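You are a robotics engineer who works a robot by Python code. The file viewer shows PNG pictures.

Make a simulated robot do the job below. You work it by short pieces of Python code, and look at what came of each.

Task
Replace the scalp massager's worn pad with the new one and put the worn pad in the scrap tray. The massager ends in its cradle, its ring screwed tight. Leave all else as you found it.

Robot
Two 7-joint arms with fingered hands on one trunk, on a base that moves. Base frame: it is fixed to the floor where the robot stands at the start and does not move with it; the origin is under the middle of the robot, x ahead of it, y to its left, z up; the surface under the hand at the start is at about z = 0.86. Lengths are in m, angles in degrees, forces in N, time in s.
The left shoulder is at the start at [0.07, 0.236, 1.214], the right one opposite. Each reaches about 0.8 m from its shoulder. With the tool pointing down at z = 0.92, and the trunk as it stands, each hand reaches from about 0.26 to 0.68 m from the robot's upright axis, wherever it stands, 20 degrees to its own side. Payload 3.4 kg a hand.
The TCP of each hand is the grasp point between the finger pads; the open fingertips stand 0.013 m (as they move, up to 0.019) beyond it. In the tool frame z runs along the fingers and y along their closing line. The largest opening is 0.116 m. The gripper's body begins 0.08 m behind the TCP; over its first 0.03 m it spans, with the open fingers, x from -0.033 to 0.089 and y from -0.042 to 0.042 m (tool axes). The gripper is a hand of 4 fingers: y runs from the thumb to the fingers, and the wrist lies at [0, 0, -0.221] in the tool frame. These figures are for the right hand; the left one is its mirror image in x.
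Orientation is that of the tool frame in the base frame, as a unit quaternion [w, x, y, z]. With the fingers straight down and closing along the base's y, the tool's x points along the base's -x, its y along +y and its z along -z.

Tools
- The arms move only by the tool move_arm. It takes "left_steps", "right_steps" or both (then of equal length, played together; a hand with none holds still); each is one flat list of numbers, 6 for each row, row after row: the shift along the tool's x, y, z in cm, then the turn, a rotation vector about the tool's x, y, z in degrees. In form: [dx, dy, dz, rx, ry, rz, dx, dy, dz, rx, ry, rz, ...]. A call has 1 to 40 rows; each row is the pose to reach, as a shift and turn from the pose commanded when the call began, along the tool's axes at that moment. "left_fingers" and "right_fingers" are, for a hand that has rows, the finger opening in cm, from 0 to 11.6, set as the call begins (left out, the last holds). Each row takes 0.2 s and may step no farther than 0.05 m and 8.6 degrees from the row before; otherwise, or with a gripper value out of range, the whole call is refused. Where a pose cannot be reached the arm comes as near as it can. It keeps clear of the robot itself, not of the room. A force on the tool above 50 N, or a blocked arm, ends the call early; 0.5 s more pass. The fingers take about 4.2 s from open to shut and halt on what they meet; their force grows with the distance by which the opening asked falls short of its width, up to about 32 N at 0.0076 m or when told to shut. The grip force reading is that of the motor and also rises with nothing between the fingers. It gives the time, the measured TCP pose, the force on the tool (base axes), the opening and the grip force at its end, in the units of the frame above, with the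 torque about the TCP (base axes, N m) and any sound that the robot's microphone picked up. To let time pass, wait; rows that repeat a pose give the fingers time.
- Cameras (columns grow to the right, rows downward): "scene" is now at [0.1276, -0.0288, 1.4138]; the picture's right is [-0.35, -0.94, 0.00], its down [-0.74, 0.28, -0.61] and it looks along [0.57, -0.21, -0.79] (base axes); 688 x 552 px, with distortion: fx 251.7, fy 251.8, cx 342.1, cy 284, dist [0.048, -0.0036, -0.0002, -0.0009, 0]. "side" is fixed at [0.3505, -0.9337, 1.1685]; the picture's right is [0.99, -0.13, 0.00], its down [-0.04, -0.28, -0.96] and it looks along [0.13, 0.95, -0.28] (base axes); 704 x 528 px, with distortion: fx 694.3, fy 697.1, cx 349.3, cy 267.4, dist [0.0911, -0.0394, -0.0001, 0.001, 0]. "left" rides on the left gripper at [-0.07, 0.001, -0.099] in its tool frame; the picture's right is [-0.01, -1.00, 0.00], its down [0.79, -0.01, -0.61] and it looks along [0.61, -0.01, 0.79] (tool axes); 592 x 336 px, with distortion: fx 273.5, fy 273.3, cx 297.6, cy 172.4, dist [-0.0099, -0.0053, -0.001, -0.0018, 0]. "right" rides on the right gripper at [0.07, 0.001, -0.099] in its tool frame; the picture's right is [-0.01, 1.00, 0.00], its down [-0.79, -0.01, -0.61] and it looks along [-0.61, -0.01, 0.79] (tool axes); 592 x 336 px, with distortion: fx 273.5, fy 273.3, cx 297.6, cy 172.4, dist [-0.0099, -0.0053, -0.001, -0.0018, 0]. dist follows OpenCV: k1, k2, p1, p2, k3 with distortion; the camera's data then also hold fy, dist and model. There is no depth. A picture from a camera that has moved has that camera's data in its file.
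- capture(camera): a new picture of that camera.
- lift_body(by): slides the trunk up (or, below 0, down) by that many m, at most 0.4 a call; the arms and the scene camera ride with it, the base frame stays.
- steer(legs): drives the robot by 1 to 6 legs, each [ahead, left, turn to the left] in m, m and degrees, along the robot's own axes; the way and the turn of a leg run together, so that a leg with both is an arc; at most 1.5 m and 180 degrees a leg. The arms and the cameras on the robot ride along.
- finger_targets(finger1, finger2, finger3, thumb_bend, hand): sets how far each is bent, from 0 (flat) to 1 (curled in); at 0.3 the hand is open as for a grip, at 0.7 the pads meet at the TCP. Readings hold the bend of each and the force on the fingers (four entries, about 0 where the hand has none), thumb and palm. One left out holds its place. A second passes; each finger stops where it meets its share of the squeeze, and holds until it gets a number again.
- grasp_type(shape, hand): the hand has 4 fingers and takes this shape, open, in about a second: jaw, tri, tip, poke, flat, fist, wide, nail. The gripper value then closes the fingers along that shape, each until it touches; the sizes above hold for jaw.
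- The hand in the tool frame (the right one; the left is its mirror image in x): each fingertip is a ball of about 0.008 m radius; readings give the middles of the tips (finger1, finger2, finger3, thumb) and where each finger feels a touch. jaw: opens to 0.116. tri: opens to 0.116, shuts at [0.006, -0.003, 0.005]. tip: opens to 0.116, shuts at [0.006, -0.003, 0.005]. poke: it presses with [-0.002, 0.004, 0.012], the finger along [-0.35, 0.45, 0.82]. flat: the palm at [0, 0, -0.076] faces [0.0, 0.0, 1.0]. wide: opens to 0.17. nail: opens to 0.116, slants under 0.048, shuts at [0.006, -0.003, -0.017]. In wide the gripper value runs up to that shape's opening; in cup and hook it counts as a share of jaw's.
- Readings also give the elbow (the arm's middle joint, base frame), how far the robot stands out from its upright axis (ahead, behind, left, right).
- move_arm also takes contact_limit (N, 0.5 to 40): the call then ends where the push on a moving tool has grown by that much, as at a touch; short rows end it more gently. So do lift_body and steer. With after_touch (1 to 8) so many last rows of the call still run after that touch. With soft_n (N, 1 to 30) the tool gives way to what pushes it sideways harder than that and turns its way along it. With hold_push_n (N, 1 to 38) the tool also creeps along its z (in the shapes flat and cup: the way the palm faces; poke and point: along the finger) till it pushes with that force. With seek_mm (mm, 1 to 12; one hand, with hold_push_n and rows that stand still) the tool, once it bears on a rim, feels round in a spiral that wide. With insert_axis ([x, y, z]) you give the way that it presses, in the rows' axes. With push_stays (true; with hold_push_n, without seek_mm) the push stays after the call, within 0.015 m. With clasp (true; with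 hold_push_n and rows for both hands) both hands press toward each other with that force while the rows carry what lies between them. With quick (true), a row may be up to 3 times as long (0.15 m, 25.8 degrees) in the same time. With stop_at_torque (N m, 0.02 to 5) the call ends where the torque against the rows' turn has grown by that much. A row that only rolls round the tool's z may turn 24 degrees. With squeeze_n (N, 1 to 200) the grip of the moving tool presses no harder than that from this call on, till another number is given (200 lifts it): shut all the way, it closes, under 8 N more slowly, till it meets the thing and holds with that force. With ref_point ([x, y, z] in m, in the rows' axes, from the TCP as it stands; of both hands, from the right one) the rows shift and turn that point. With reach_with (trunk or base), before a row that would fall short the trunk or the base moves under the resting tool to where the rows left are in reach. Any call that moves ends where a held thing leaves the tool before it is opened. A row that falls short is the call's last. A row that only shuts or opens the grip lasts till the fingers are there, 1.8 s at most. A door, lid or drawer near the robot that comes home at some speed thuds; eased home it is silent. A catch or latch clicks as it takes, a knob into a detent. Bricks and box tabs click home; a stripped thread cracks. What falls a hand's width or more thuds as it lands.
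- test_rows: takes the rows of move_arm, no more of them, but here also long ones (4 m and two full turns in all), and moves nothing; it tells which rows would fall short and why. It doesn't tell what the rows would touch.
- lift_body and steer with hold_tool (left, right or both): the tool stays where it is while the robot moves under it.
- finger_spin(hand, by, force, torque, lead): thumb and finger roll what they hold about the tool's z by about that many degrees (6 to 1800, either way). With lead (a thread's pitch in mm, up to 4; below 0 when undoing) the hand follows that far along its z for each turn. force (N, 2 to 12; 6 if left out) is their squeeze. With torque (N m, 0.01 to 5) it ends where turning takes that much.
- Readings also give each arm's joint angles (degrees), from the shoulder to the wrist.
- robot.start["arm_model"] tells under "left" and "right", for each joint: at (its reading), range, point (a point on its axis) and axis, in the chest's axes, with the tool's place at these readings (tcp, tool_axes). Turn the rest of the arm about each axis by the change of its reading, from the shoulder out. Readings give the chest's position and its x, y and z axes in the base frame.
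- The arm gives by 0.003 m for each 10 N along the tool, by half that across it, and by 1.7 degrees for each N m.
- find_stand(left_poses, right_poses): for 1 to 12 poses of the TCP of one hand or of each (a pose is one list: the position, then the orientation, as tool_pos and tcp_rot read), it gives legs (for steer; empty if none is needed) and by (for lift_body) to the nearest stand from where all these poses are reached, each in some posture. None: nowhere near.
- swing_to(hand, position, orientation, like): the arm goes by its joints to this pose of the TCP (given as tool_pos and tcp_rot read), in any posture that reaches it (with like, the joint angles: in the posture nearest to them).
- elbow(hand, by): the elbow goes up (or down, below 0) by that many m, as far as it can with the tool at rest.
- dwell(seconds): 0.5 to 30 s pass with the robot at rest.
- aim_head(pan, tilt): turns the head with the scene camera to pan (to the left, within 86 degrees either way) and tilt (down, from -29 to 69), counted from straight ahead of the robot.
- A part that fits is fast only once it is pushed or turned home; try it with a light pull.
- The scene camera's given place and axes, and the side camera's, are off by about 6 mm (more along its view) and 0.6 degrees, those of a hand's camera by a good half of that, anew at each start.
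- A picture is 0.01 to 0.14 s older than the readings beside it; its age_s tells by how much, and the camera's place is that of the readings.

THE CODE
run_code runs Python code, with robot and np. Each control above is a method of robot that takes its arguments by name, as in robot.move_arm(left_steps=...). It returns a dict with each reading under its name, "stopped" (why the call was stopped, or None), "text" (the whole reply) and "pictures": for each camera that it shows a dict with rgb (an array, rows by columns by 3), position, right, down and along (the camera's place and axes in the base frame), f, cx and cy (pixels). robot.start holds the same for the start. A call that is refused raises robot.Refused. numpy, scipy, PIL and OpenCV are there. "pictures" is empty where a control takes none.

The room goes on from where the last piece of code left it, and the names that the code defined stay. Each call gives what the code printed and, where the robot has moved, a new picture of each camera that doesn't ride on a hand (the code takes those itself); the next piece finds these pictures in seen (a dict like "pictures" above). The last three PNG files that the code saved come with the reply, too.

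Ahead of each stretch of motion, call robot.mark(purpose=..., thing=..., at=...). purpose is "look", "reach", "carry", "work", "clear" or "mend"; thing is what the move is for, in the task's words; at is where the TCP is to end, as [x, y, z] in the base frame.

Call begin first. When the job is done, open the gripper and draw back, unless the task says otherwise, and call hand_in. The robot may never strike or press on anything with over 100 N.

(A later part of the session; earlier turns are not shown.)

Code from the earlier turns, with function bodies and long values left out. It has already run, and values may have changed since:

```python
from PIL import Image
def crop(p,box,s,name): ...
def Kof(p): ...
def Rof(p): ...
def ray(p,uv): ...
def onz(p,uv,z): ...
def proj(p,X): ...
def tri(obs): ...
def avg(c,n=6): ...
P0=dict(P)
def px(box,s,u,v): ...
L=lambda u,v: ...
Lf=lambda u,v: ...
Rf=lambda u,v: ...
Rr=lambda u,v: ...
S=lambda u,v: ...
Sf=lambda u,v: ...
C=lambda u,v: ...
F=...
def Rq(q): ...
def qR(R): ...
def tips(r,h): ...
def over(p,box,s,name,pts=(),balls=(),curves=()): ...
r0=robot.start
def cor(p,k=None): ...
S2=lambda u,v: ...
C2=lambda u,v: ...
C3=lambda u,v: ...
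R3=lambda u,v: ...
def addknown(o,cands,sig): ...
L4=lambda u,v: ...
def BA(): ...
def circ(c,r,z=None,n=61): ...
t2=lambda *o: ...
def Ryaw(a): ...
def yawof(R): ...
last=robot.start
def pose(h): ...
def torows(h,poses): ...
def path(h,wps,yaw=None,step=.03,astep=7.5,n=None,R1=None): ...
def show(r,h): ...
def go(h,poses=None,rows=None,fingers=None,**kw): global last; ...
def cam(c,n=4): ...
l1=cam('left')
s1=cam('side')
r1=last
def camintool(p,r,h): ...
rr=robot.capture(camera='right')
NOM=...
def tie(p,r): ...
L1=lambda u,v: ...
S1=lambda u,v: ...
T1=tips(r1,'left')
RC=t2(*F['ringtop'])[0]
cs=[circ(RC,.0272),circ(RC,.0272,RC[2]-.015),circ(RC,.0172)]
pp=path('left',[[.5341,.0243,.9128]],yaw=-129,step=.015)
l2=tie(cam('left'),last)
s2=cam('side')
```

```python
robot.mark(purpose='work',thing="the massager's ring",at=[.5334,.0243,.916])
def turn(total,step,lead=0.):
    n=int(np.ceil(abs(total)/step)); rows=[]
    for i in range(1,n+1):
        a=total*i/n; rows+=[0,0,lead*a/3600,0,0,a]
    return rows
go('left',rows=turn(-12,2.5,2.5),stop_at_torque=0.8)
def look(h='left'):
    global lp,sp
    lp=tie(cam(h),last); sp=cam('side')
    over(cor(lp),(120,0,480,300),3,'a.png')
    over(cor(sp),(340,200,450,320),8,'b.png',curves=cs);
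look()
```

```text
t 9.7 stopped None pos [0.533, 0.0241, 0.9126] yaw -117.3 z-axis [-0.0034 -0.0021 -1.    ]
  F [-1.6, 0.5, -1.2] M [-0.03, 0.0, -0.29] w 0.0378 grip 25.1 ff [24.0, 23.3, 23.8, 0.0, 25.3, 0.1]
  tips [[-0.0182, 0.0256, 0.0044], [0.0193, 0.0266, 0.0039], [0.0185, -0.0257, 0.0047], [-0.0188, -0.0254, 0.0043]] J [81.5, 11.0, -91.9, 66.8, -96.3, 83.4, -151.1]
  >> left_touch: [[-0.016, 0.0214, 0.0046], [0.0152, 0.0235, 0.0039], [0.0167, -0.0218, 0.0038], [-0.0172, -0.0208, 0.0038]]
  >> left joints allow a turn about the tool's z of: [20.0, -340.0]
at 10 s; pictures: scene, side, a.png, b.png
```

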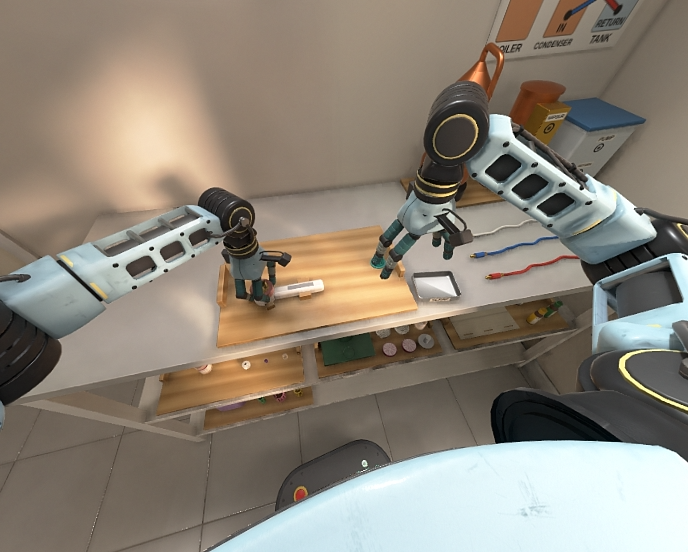

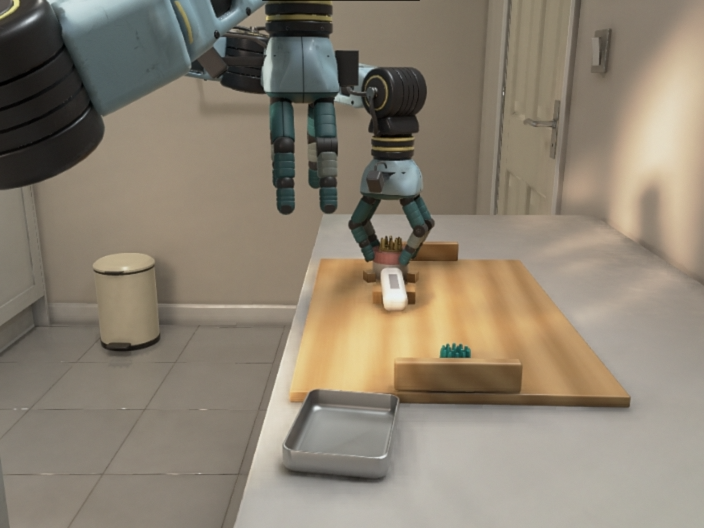

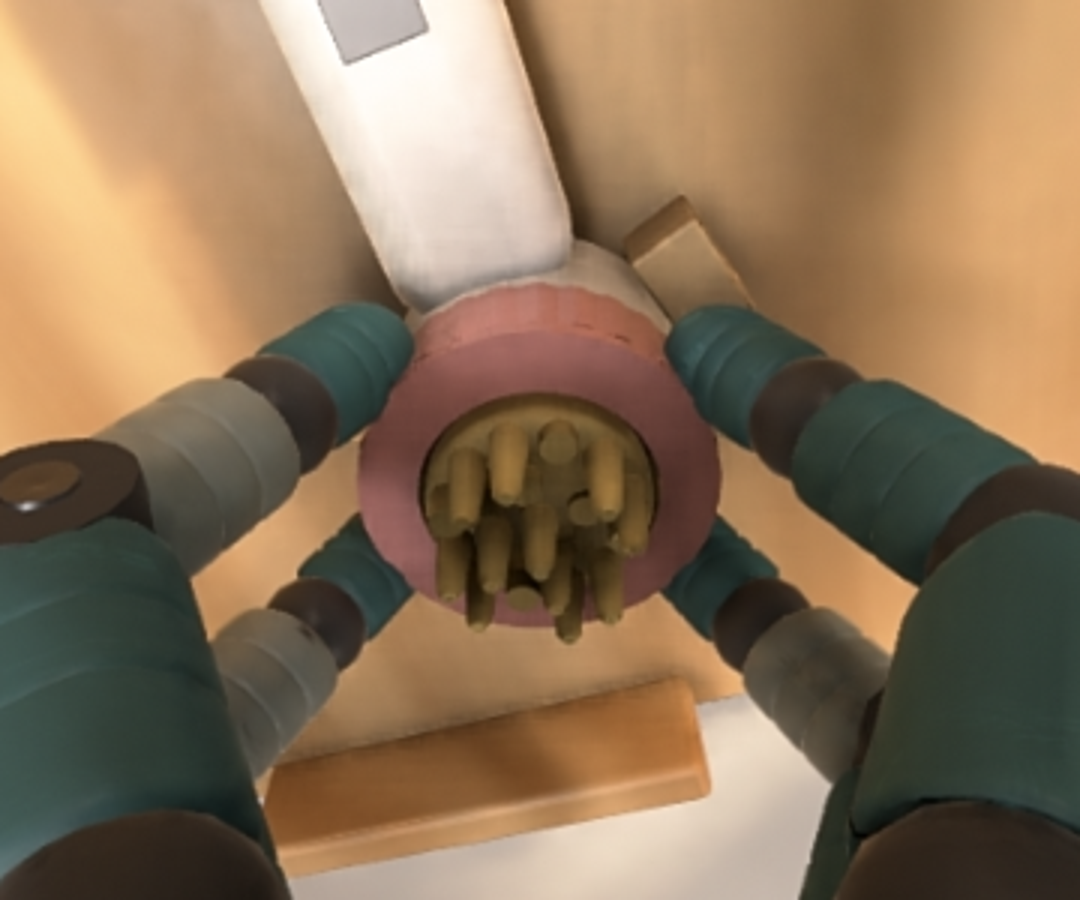

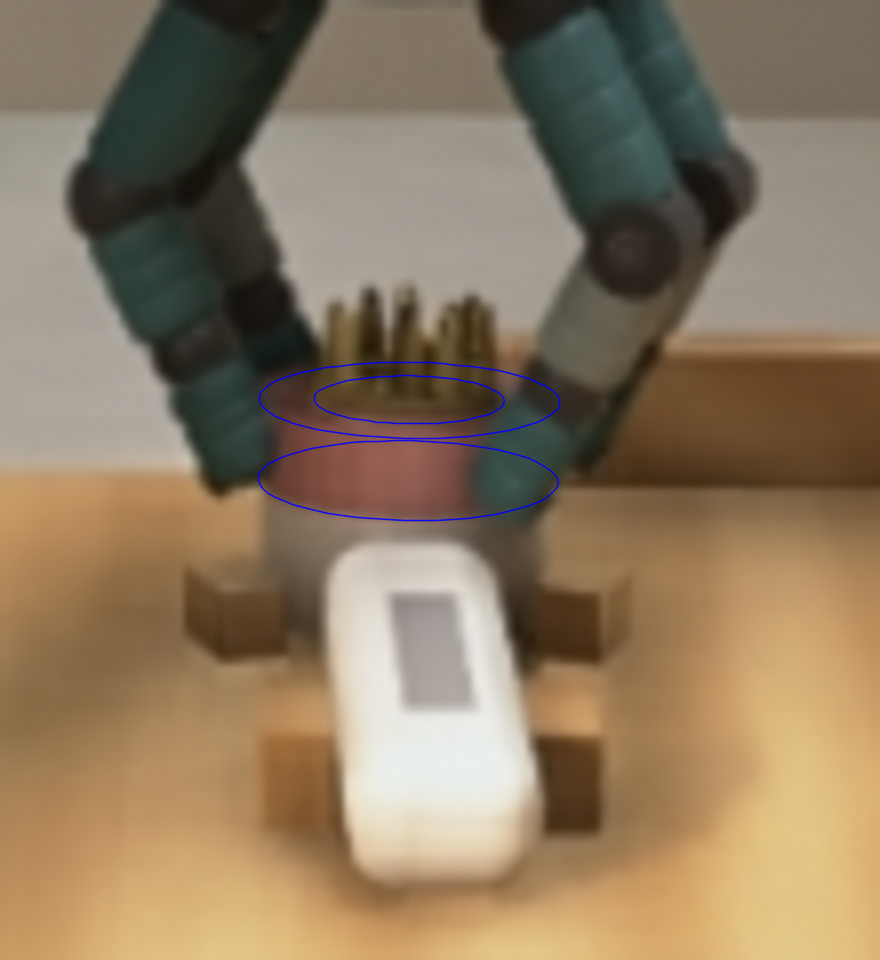

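```python
go('left',rows=turn(-48,7,3),stop_at_torque=0.6)
look()
```

```text
t 11.5 stopped None pos [0.5339, 0.024, 0.9129] yaw -69.1 z-axis [-0.0033  0.0023 -1.    ]
  F [0.1, -1.0, 0.5] M [-0.01, -0.02, -0.05] w 0.0377 grip 25.2 ff [24.5, 24.0, 23.4, 0.0, 25.0, 0.0]
  tips [[-0.0182, 0.0256, 0.0044], [0.0193, 0.0266, 0.0039], [0.0185, -0.0257, 0.0047], [-0.0188, -0.0254, 0.0043]] J [80.9, 10.9, -90.8, 66.7, -97.4, 84.2, -102.7]
  >> left_touch: [[-0.0163, 0.0219, 0.0042], [0.0169, 0.0234, 0.0036], [0.0153, -0.0223, 0.0037], [-0.0171, -0.0216, 0.0038]]
  >> left joints allow a turn about the tool's z of: [70.0, -280.0]
at 12 s; pictures: scene, side, a.png, b.png
```

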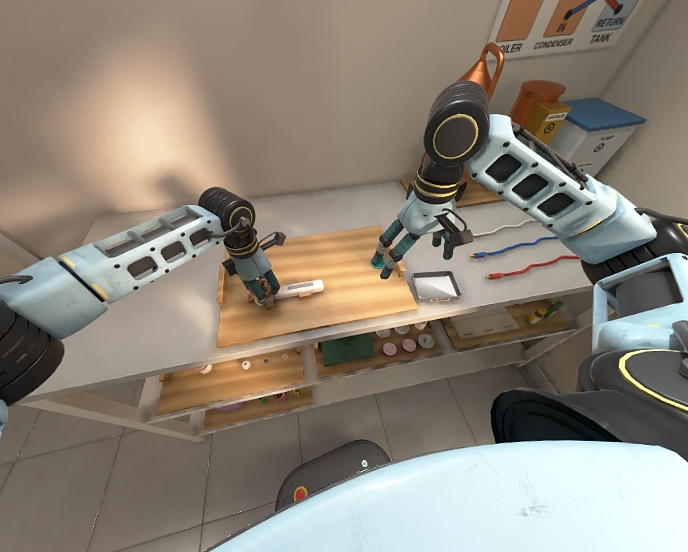

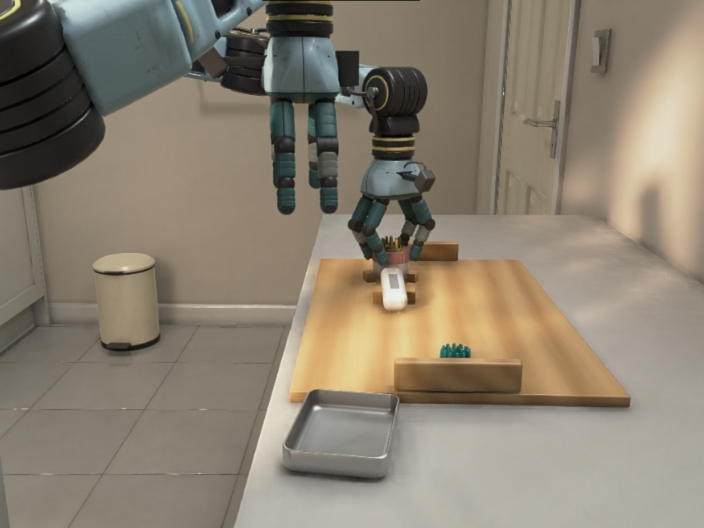

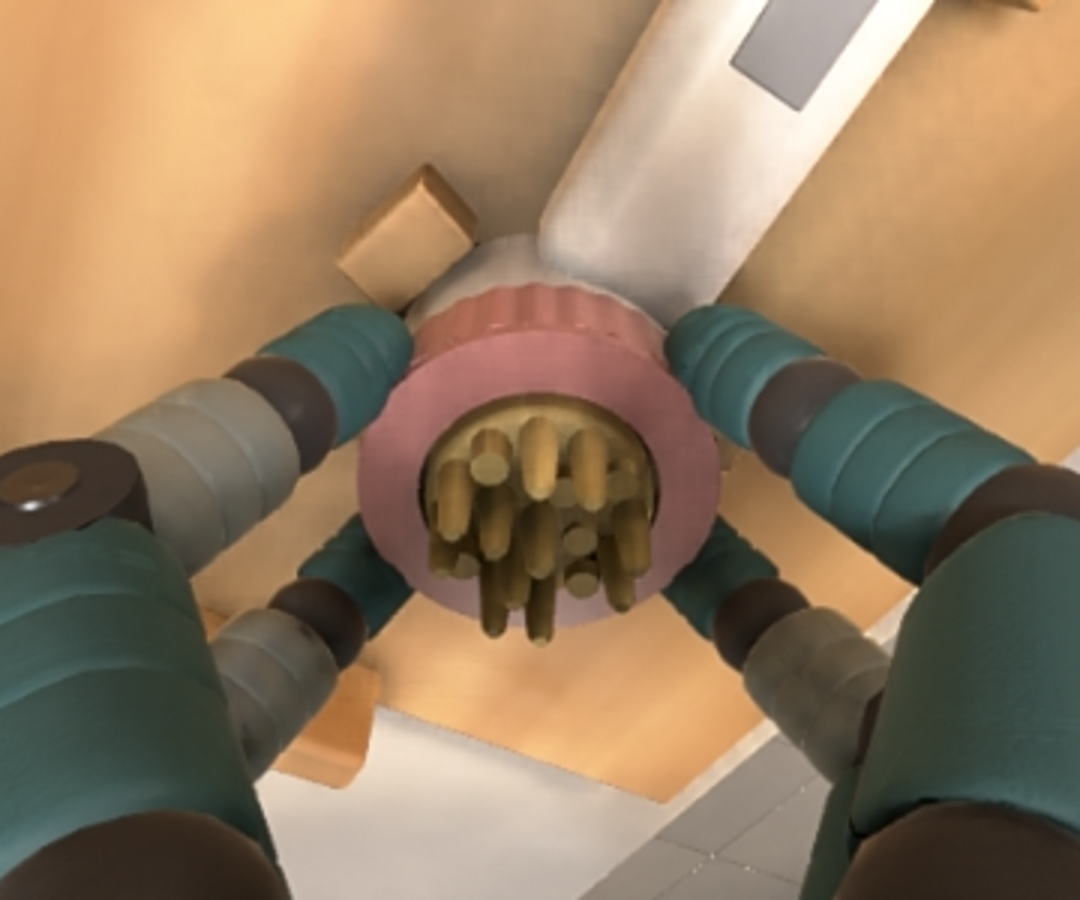

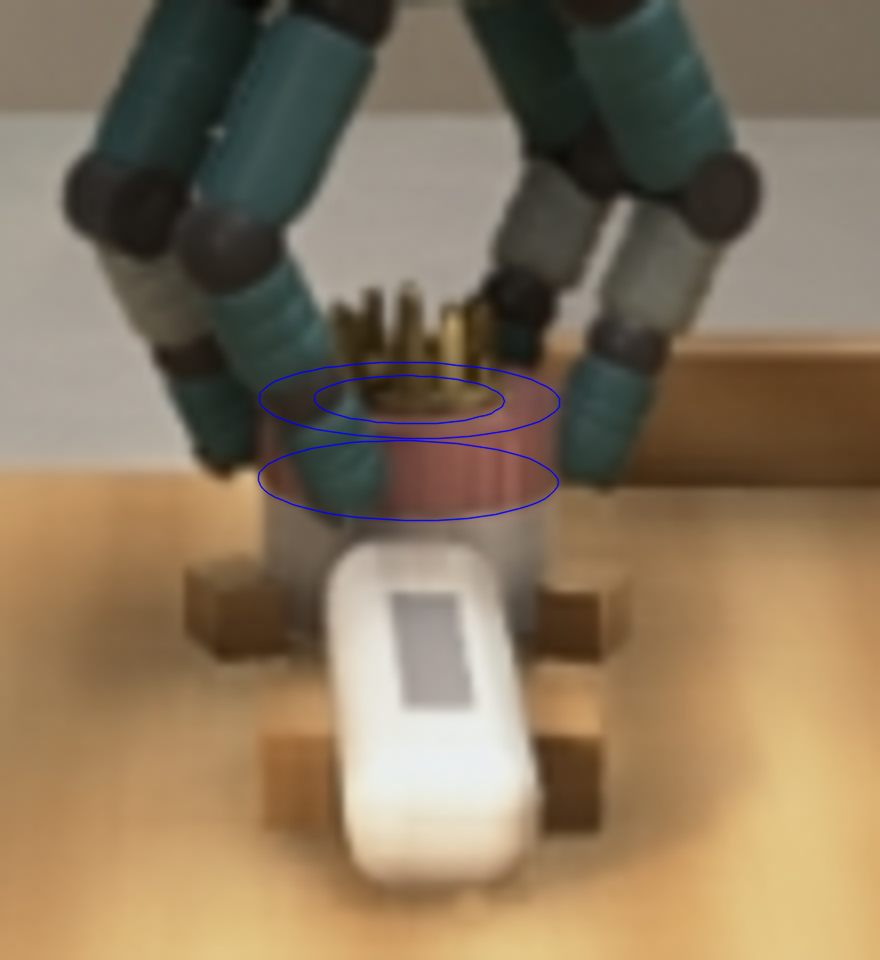

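```python
go('left',rows=turn(-265,18,3),stop_at_torque=0.5)
look()
```

```text
t 15.1 stopped None pos [0.5344, 0.0248, 0.9151] yaw -163.8 z-axis [-0.0062  0.0011 -1.    ]
  F [-0.3, -0.4, -0.7] M [-0.04, -0.04, -0.04] w 0.0377 grip 24.6 ff [24.5, 23.4, 24.3, 0.0, 23.6, 0.0]
  tips [[-0.0182, 0.0256, 0.0044], [0.0193, 0.0266, 0.0039], [0.0185, -0.0257, 0.0047], [-0.0188, -0.0254, 0.0043]] J [73.4, 10.4, -78.5, 67.1, -108.1, 91.1, 161.2]
  >> left_touch: [[-0.0161, 0.0222, 0.0047], [0.0156, 0.0229, 0.004], [0.016, -0.0214, 0.0037], [-0.0168, -0.0205, 0.0036]]
  >> left joints allow a turn about the tool's z of: [330.0, -10.0]
at 15 s; pictures: scene, side, a.png, b.png
```

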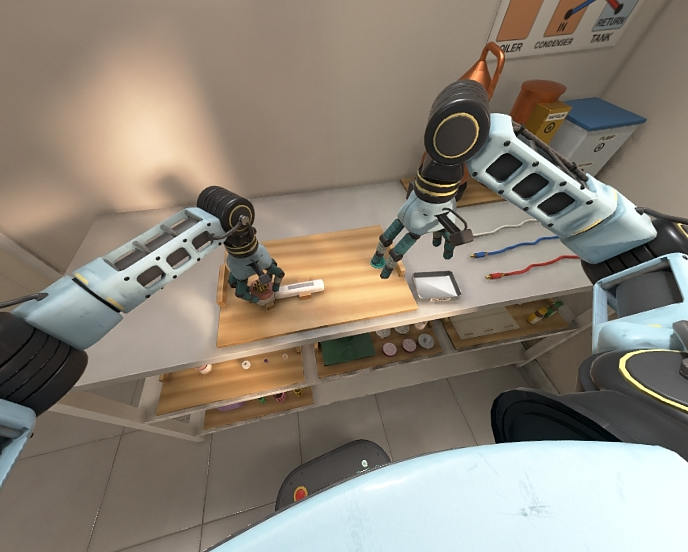

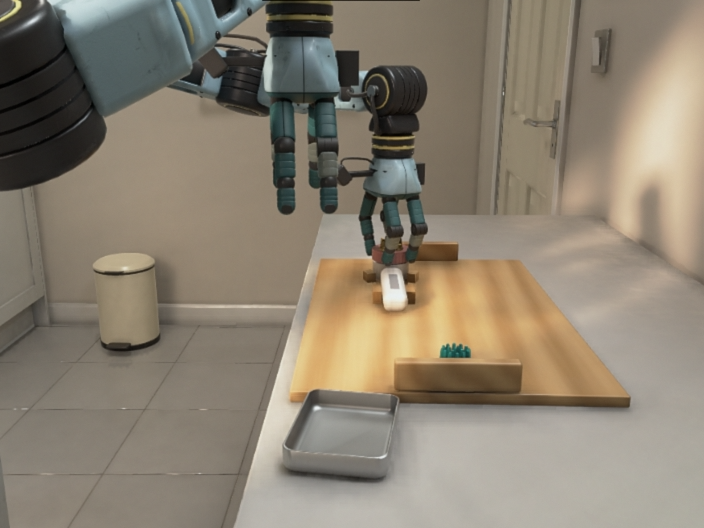

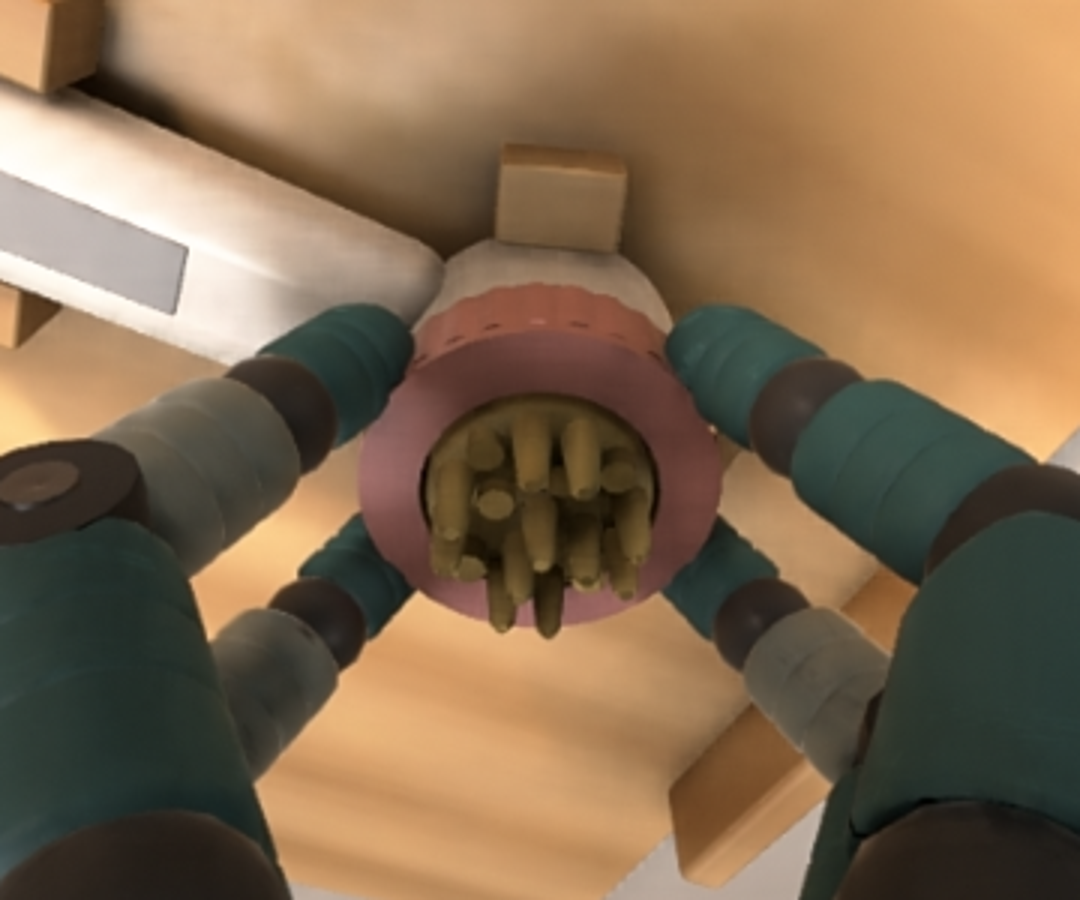

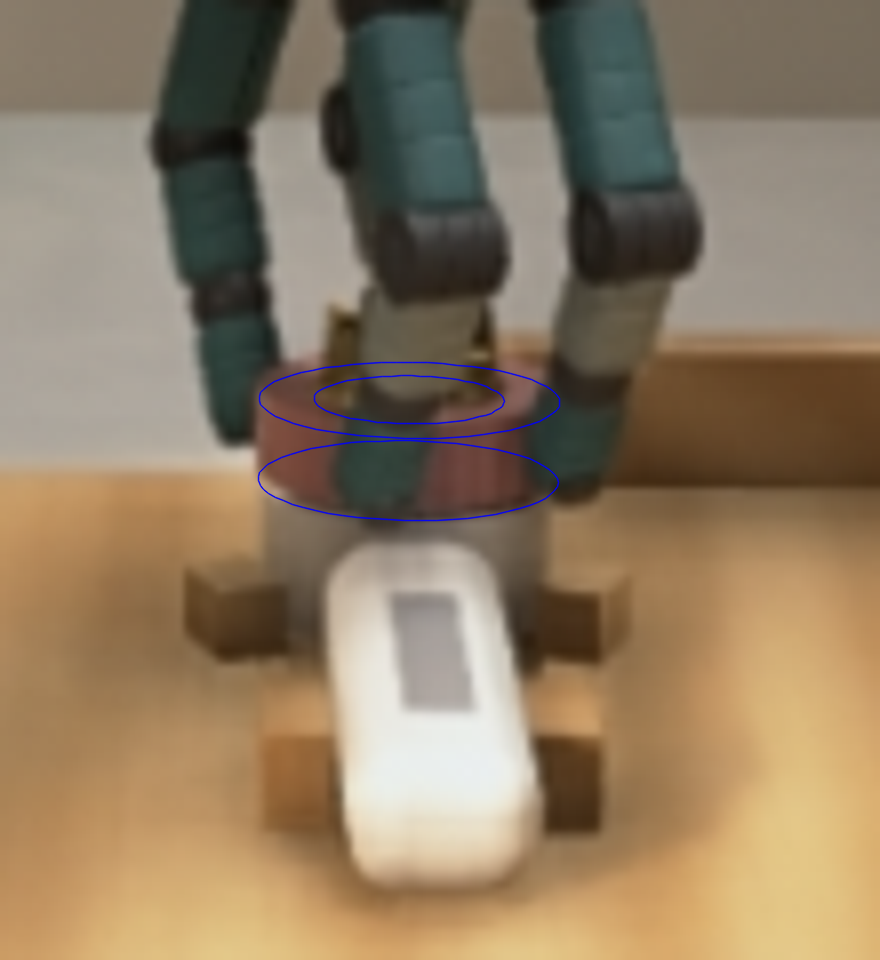

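```python
go('left',rows=[0]*6+turn(320,23),fingers=5.2)
go('left',rows=[0]*6,fingers=0,squeeze_n=15)
sA=cam('side'); lA=tie(cam('left'),last)
go('left',rows=turn(-225,18,3),stop_at_torque=0.5)
look()
```

```text
t 19.4 stopped None pos [0.5347, 0.0231, 0.9142] yaw -124.1 z-axis [-0.0062 -0.001  -1.    ]
  F [0.8, -0.2, -0.1] M [0.0, 0.01, 0.02] w 0.0521 grip 0.1 ff [0.1, 0.1, 0.0, 0.0, 0.1, 0.0]
  tips [[-0.0188, 0.035, 0.0047], [0.0192, 0.0343, 0.0036], [0.0193, -0.0346, 0.0032], [-0.0178, -0.0342, 0.0041]] J [82.2, 11.1, -92.5, 66.9, -95.4, 83.3, -157.7]
  >> left joints allow a turn about the tool's z of: [10.0, -330.0]
t 20.8 stopped None pos [0.5338, 0.0228, 0.9157] yaw -123.7 z-axis [-0.0035 -0.0019 -1.    ]
  F [-0.3, 0.5, -0.3] M [0.01, -0.04, -0.04] w 0.0386 grip 15.4 ff [14.3, 13.8, 14.0, 0.0, 12.9, 0.0]
  tips [[-0.019, 0.0274, 0.0051], [0.0191, 0.0276, 0.0032], [0.0202, -0.0253, 0.004], [-0.0184, -0.026, 0.004]] J [82.2, 11.1, -92.5, 67.2, -95.4, 83.3, -157.3]
  >> left_mean force: [0.13, -0.09, -0.05]
  >> left_touch: [[-0.0158, 0.0219, 0.0049], [0.0156, 0.0237, 0.004], [0.0156, -0.0223, 0.0038], [-0.0164, -0.0209, 0.0041]]
  >> right_mean force: [0.0, 0.07, 0.14]
  >> left joints allow a turn about the tool's z of: [10.0, -330.0]
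t 24.0 stopped None pos [0.5349, 0.0239, 0.9161] yaw 101.3 z-axis [ 0.0013  0.0015 -1.    ]
  F [2.2, 1.6, -1.1] M [0.03, -0.04, -0.05] w 0.0386 grip 15.0 ff [13.8, 12.8, 14.6, 0.1, 13.4, 0.1]
  tips [[-0.019, 0.0274, 0.0051], [0.0191, 0.0276, 0.0032], [0.0202, -0.0253, 0.004], [-0.0184, -0.026, 0.004]] J [77.2, 11.1, -84.3, 67.5, -103.0, 87.9, 67.2]
  >> left_touch: [[-0.0158, 0.0224, 0.0049], [0.0165, 0.0225, 0.0036], [0.0164, -0.0222, 0.0036], [-0.0158, -0.0213, 0.0044]]
  >> left joints allow a turn about the tool's z of: [240.0, -110.0]
at 24 s; pictures: scene, side, a.png, b.png
```

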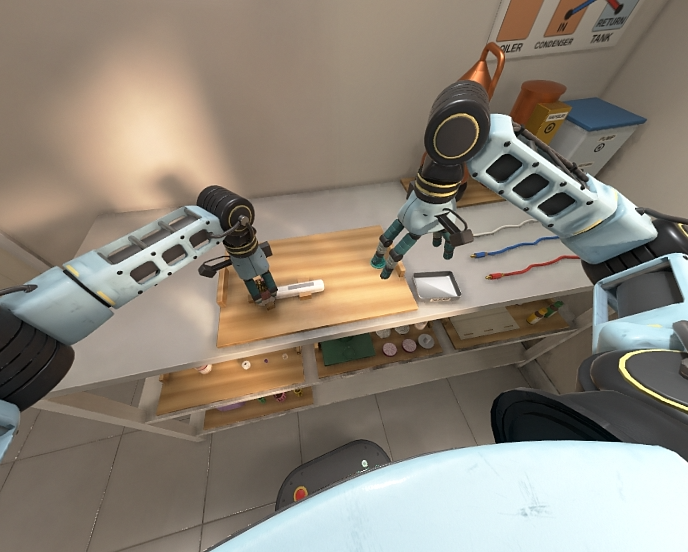

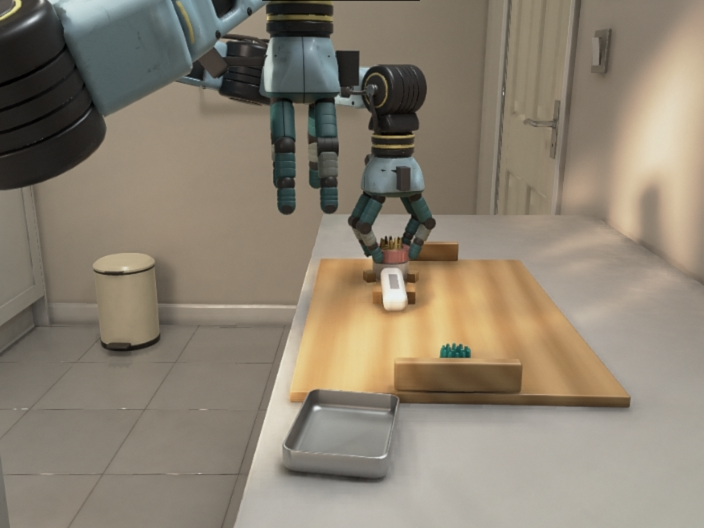

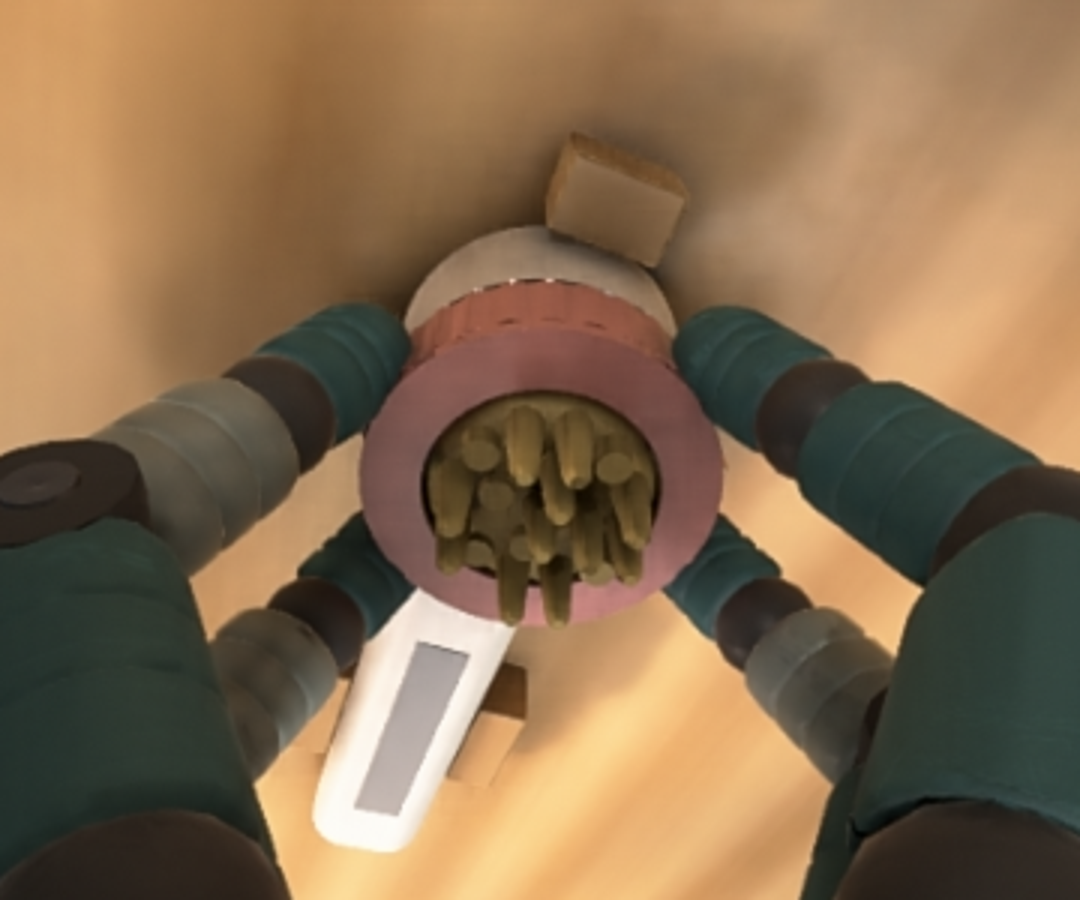

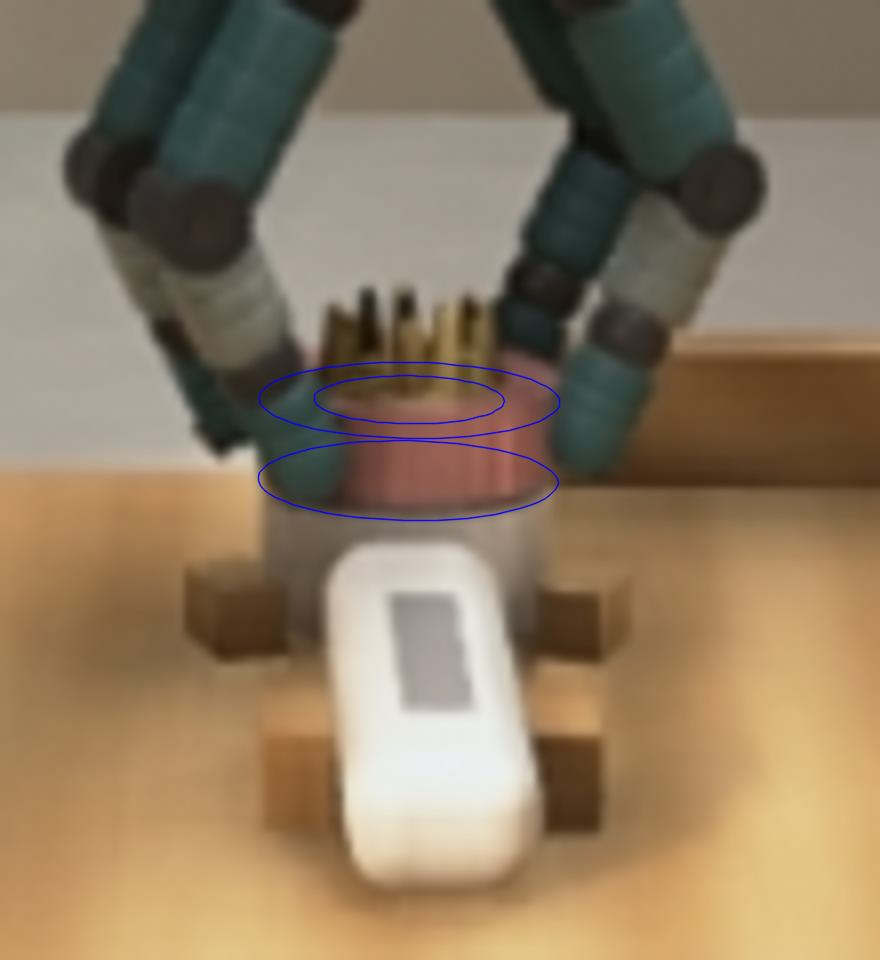

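```python
R=pose('left')[1]; d=R.T@np.array([.0003,.0003,0])*100
rows=np.array(turn(-95,16,2.5)).reshape(-1,6); rows[:,:3]+=np.outer(np.linspace(.3,1,len(rows)),d)
e=rows[-1].copy(); e[2]-=.2
go('left',rows=[float(x) for x in np.vstack([rows,e,e]).ravel()])
look()
```

```text
t 26.2 stopped None pos [0.5331, 0.024, 0.9182] yaw -164.0 z-axis [-0.0025  0.0037 -1.    ]
  F [0.1, 0.1, -3.2] M [0.07, 0.0, 0.02] w 0.0386 grip 15.5 ff [14.8, 13.7, 13.9, 0.0, 12.7, 0.1]
  tips [[-0.018, 0.0269, 0.0038], [0.0191, 0.0276, 0.0032], [0.0202, -0.0253, 0.004], [-0.0184, -0.026, 0.004]] J [74.2, 10.5, -79.1, 67.3, -107.5, 91.3, 161.0]
  >> left_touch: [[-0.0153, 0.0228, 0.0045], [0.0165, 0.0228, 0.0038], [0.0162, -0.023, 0.0039], [-0.0152, -0.0212, 0.004]]
  >> left joints allow a turn about the tool's z of: [330.0, -10.0]
at 26 s; pictures: scene, side, a.png, b.png
```

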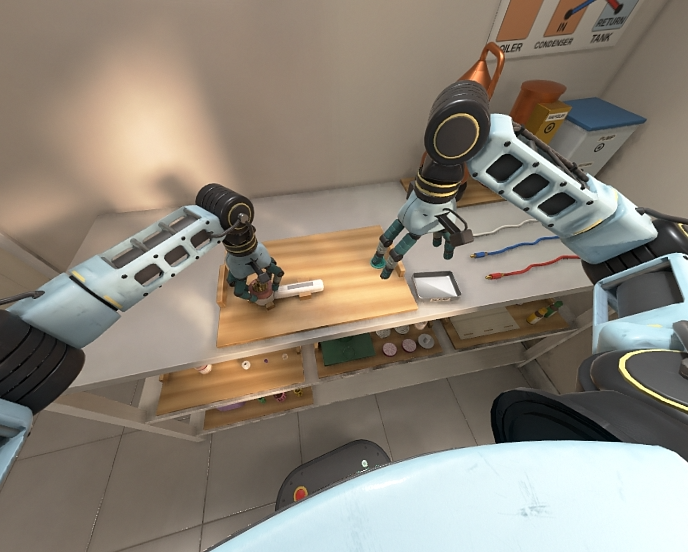

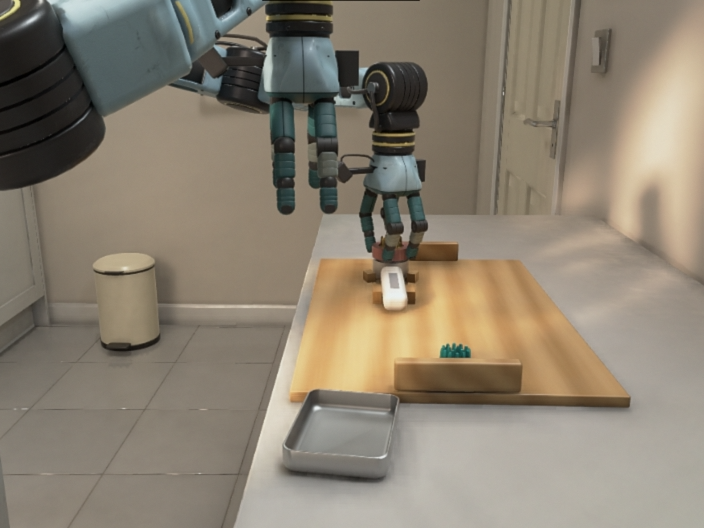

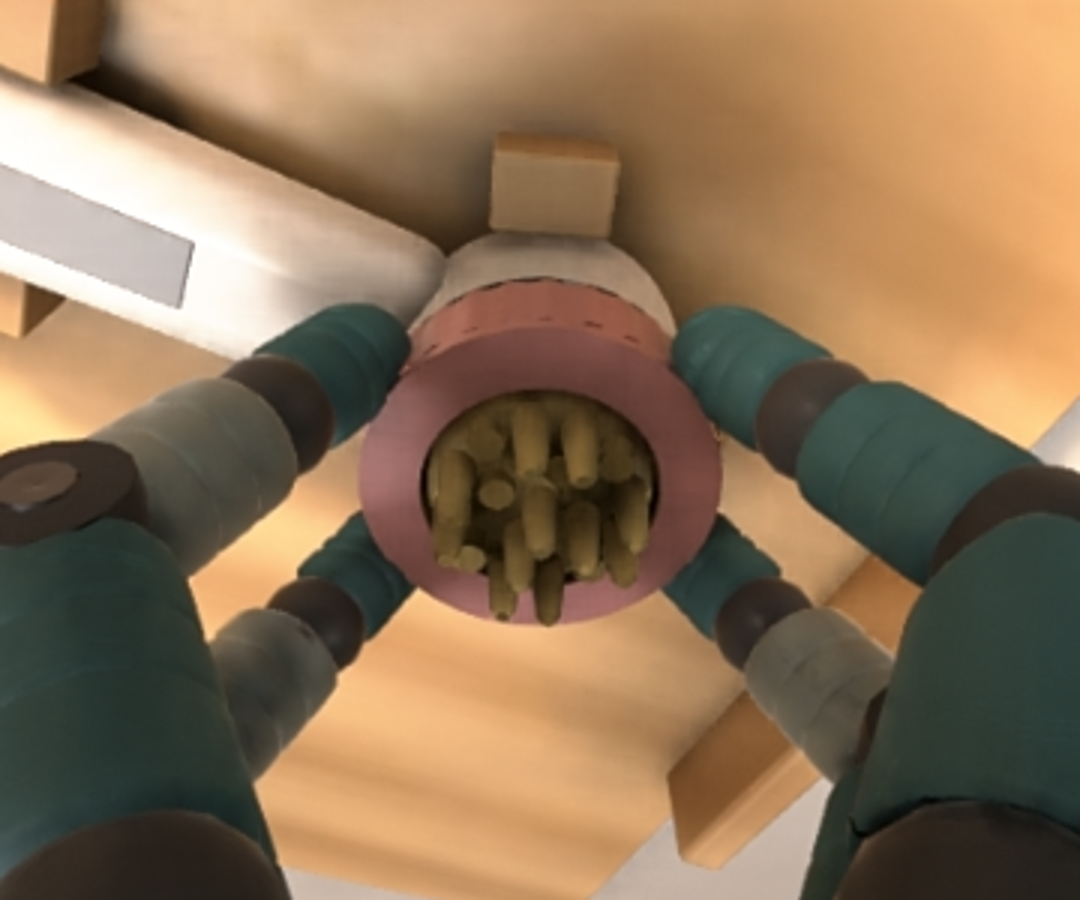

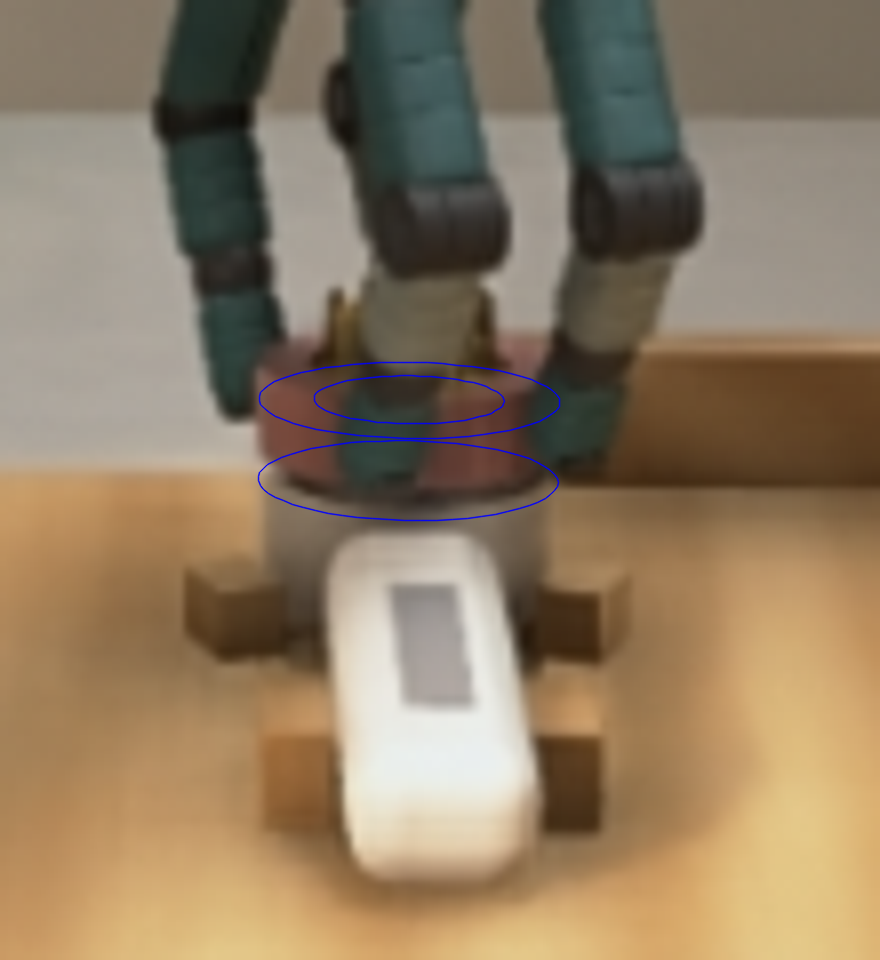

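```python
go('left',rows=[0,0,.13,0,0,0,0,0,.25,0,0,0])
go('left',rows=[0]*6+turn(320,23),fingers=5.2)
go('left',rows=[0]*6,fingers=0,squeeze_n=15)
sB=cam('side'); lB=tie(cam('left'),last)
go('left',rows=turn(-200,18,2.4),stop_at_torque=0.5)
look()
Image.fromarray(np.hstack([over(cor(s),(365,225,420,285),7,None,curves=cs[:2]) for s in (s2,sA,sB,sp)])).save('c.png')
```

```text
t 27.3 stopped None pos [0.5347, 0.0241, 0.917] yaw -164.0 z-axis [-0.0042  0.0014 -1.    ]
  F [0.3, 0.4, -0.3] M [-0.04, -0.01, -0.04] w 0.0386 grip 14.8 ff [14.6, 13.5, 14.0, 0.1, 12.8, 0.1]
  tips [[-0.0191, 0.0269, 0.0049], [0.0191, 0.0276, 0.0032], [0.0202, -0.0253, 0.004], [-0.0184, -0.026, 0.004]] J [74.0, 10.4, -79.2, 66.9, -107.6, 91.0, 160.8]
  >> left_touch: [[-0.016, 0.0218, 0.0048], [0.0161, 0.0222, 0.003], [0.0161, -0.0212, 0.004], [-0.016, -0.0205, 0.0048]]
  >> left joints allow a turn about the tool's z of: [330.0, -10.0]
t 31.5 stopped None pos [0.5349, 0.0238, 0.9173] yaw -123.9 z-axis [ 0.0008  0.0027 -1.    ]
  F [-0.3, 0.1, 0.0] M [0.04, 0.0, -0.02] w 0.0522 grip 0.0 ff [0.1, 0.1, 0.1, 0.0, 0.0, 0.1]
  tips [[-0.0191, 0.0341, 0.0055], [0.0191, 0.0338, 0.0048], [0.0186, -0.0346, 0.0051], [-0.0192, -0.0343, 0.0038]] J [82.5, 11.1, -92.6, 67.3, -95.4, 83.3, -157.3]
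  >> left joints allow a turn about the tool's z of: [10.0, -330.0]
t 32.9 stopped None pos [0.5345, 0.0241, 0.9174] yaw -123.8 z-axis [ 0.0008  0.0027 -1.    ]
  F [-0.1, -0.7, -0.7] M [-0.02, -0.03, 0.0] w 0.0381 grip 14.8 ff [13.7, 13.7, 13.4, 0.1, 12.8, 0.0]
  tips [[-0.0194, 0.0269, 0.0052], [0.0193, 0.0276, 0.0039], [0.0186, -0.0261, 0.004], [-0.0188, -0.0262, 0.0048]] J [82.5, 11.3, -92.6, 67.5, -95.4, 83.3, -157.0]
  >> left_mean force: [0.11, 0.2, 0.31]
  >> left_touch: [[-0.0158, 0.0222, 0.0052], [0.0153, 0.0215, 0.004], [0.0163, -0.0214, 0.0039], [-0.0169, -0.021, 0.0051]]
  >> right_mean force: [0.07, 0.0, -0.13]
  >> left joints allow a turn about the tool's z of: [10.0, -330.0]
t 36.1 stopped None pos [0.5336, 0.0241, 0.9176] yaw 76.4 z-axis [-0.0016 -0.0012 -1.    ]
  F [-1.1, 0.5, -0.9] M [-0.01, -0.01, -0.03] w 0.0381 grip 14.8 ff [14.1, 13.5, 13.7, 0.1, 13.0, 0.1]
  tips [[-0.0194, 0.0269, 0.0052], [0.0193, 0.0276, 0.0039], [0.0186, -0.0261, 0.004], [-0.0188, -0.0262, 0.0048]] J [78.0, 11.1, -85.3, 67.1, -101.6, 87.4, 42.1]
  >> left_touch: [[-0.0172, 0.022, 0.0046], [0.0163, 0.0216, 0.0048], [0.0156, -0.0219, 0.004], [-0.0178, -0.0215, 0.0048]]
  >> left joints allow a turn about the tool's z of: [210.0, -130.0]
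at 36 s; pictures: scene, side, a.png, b.png, c.png
```

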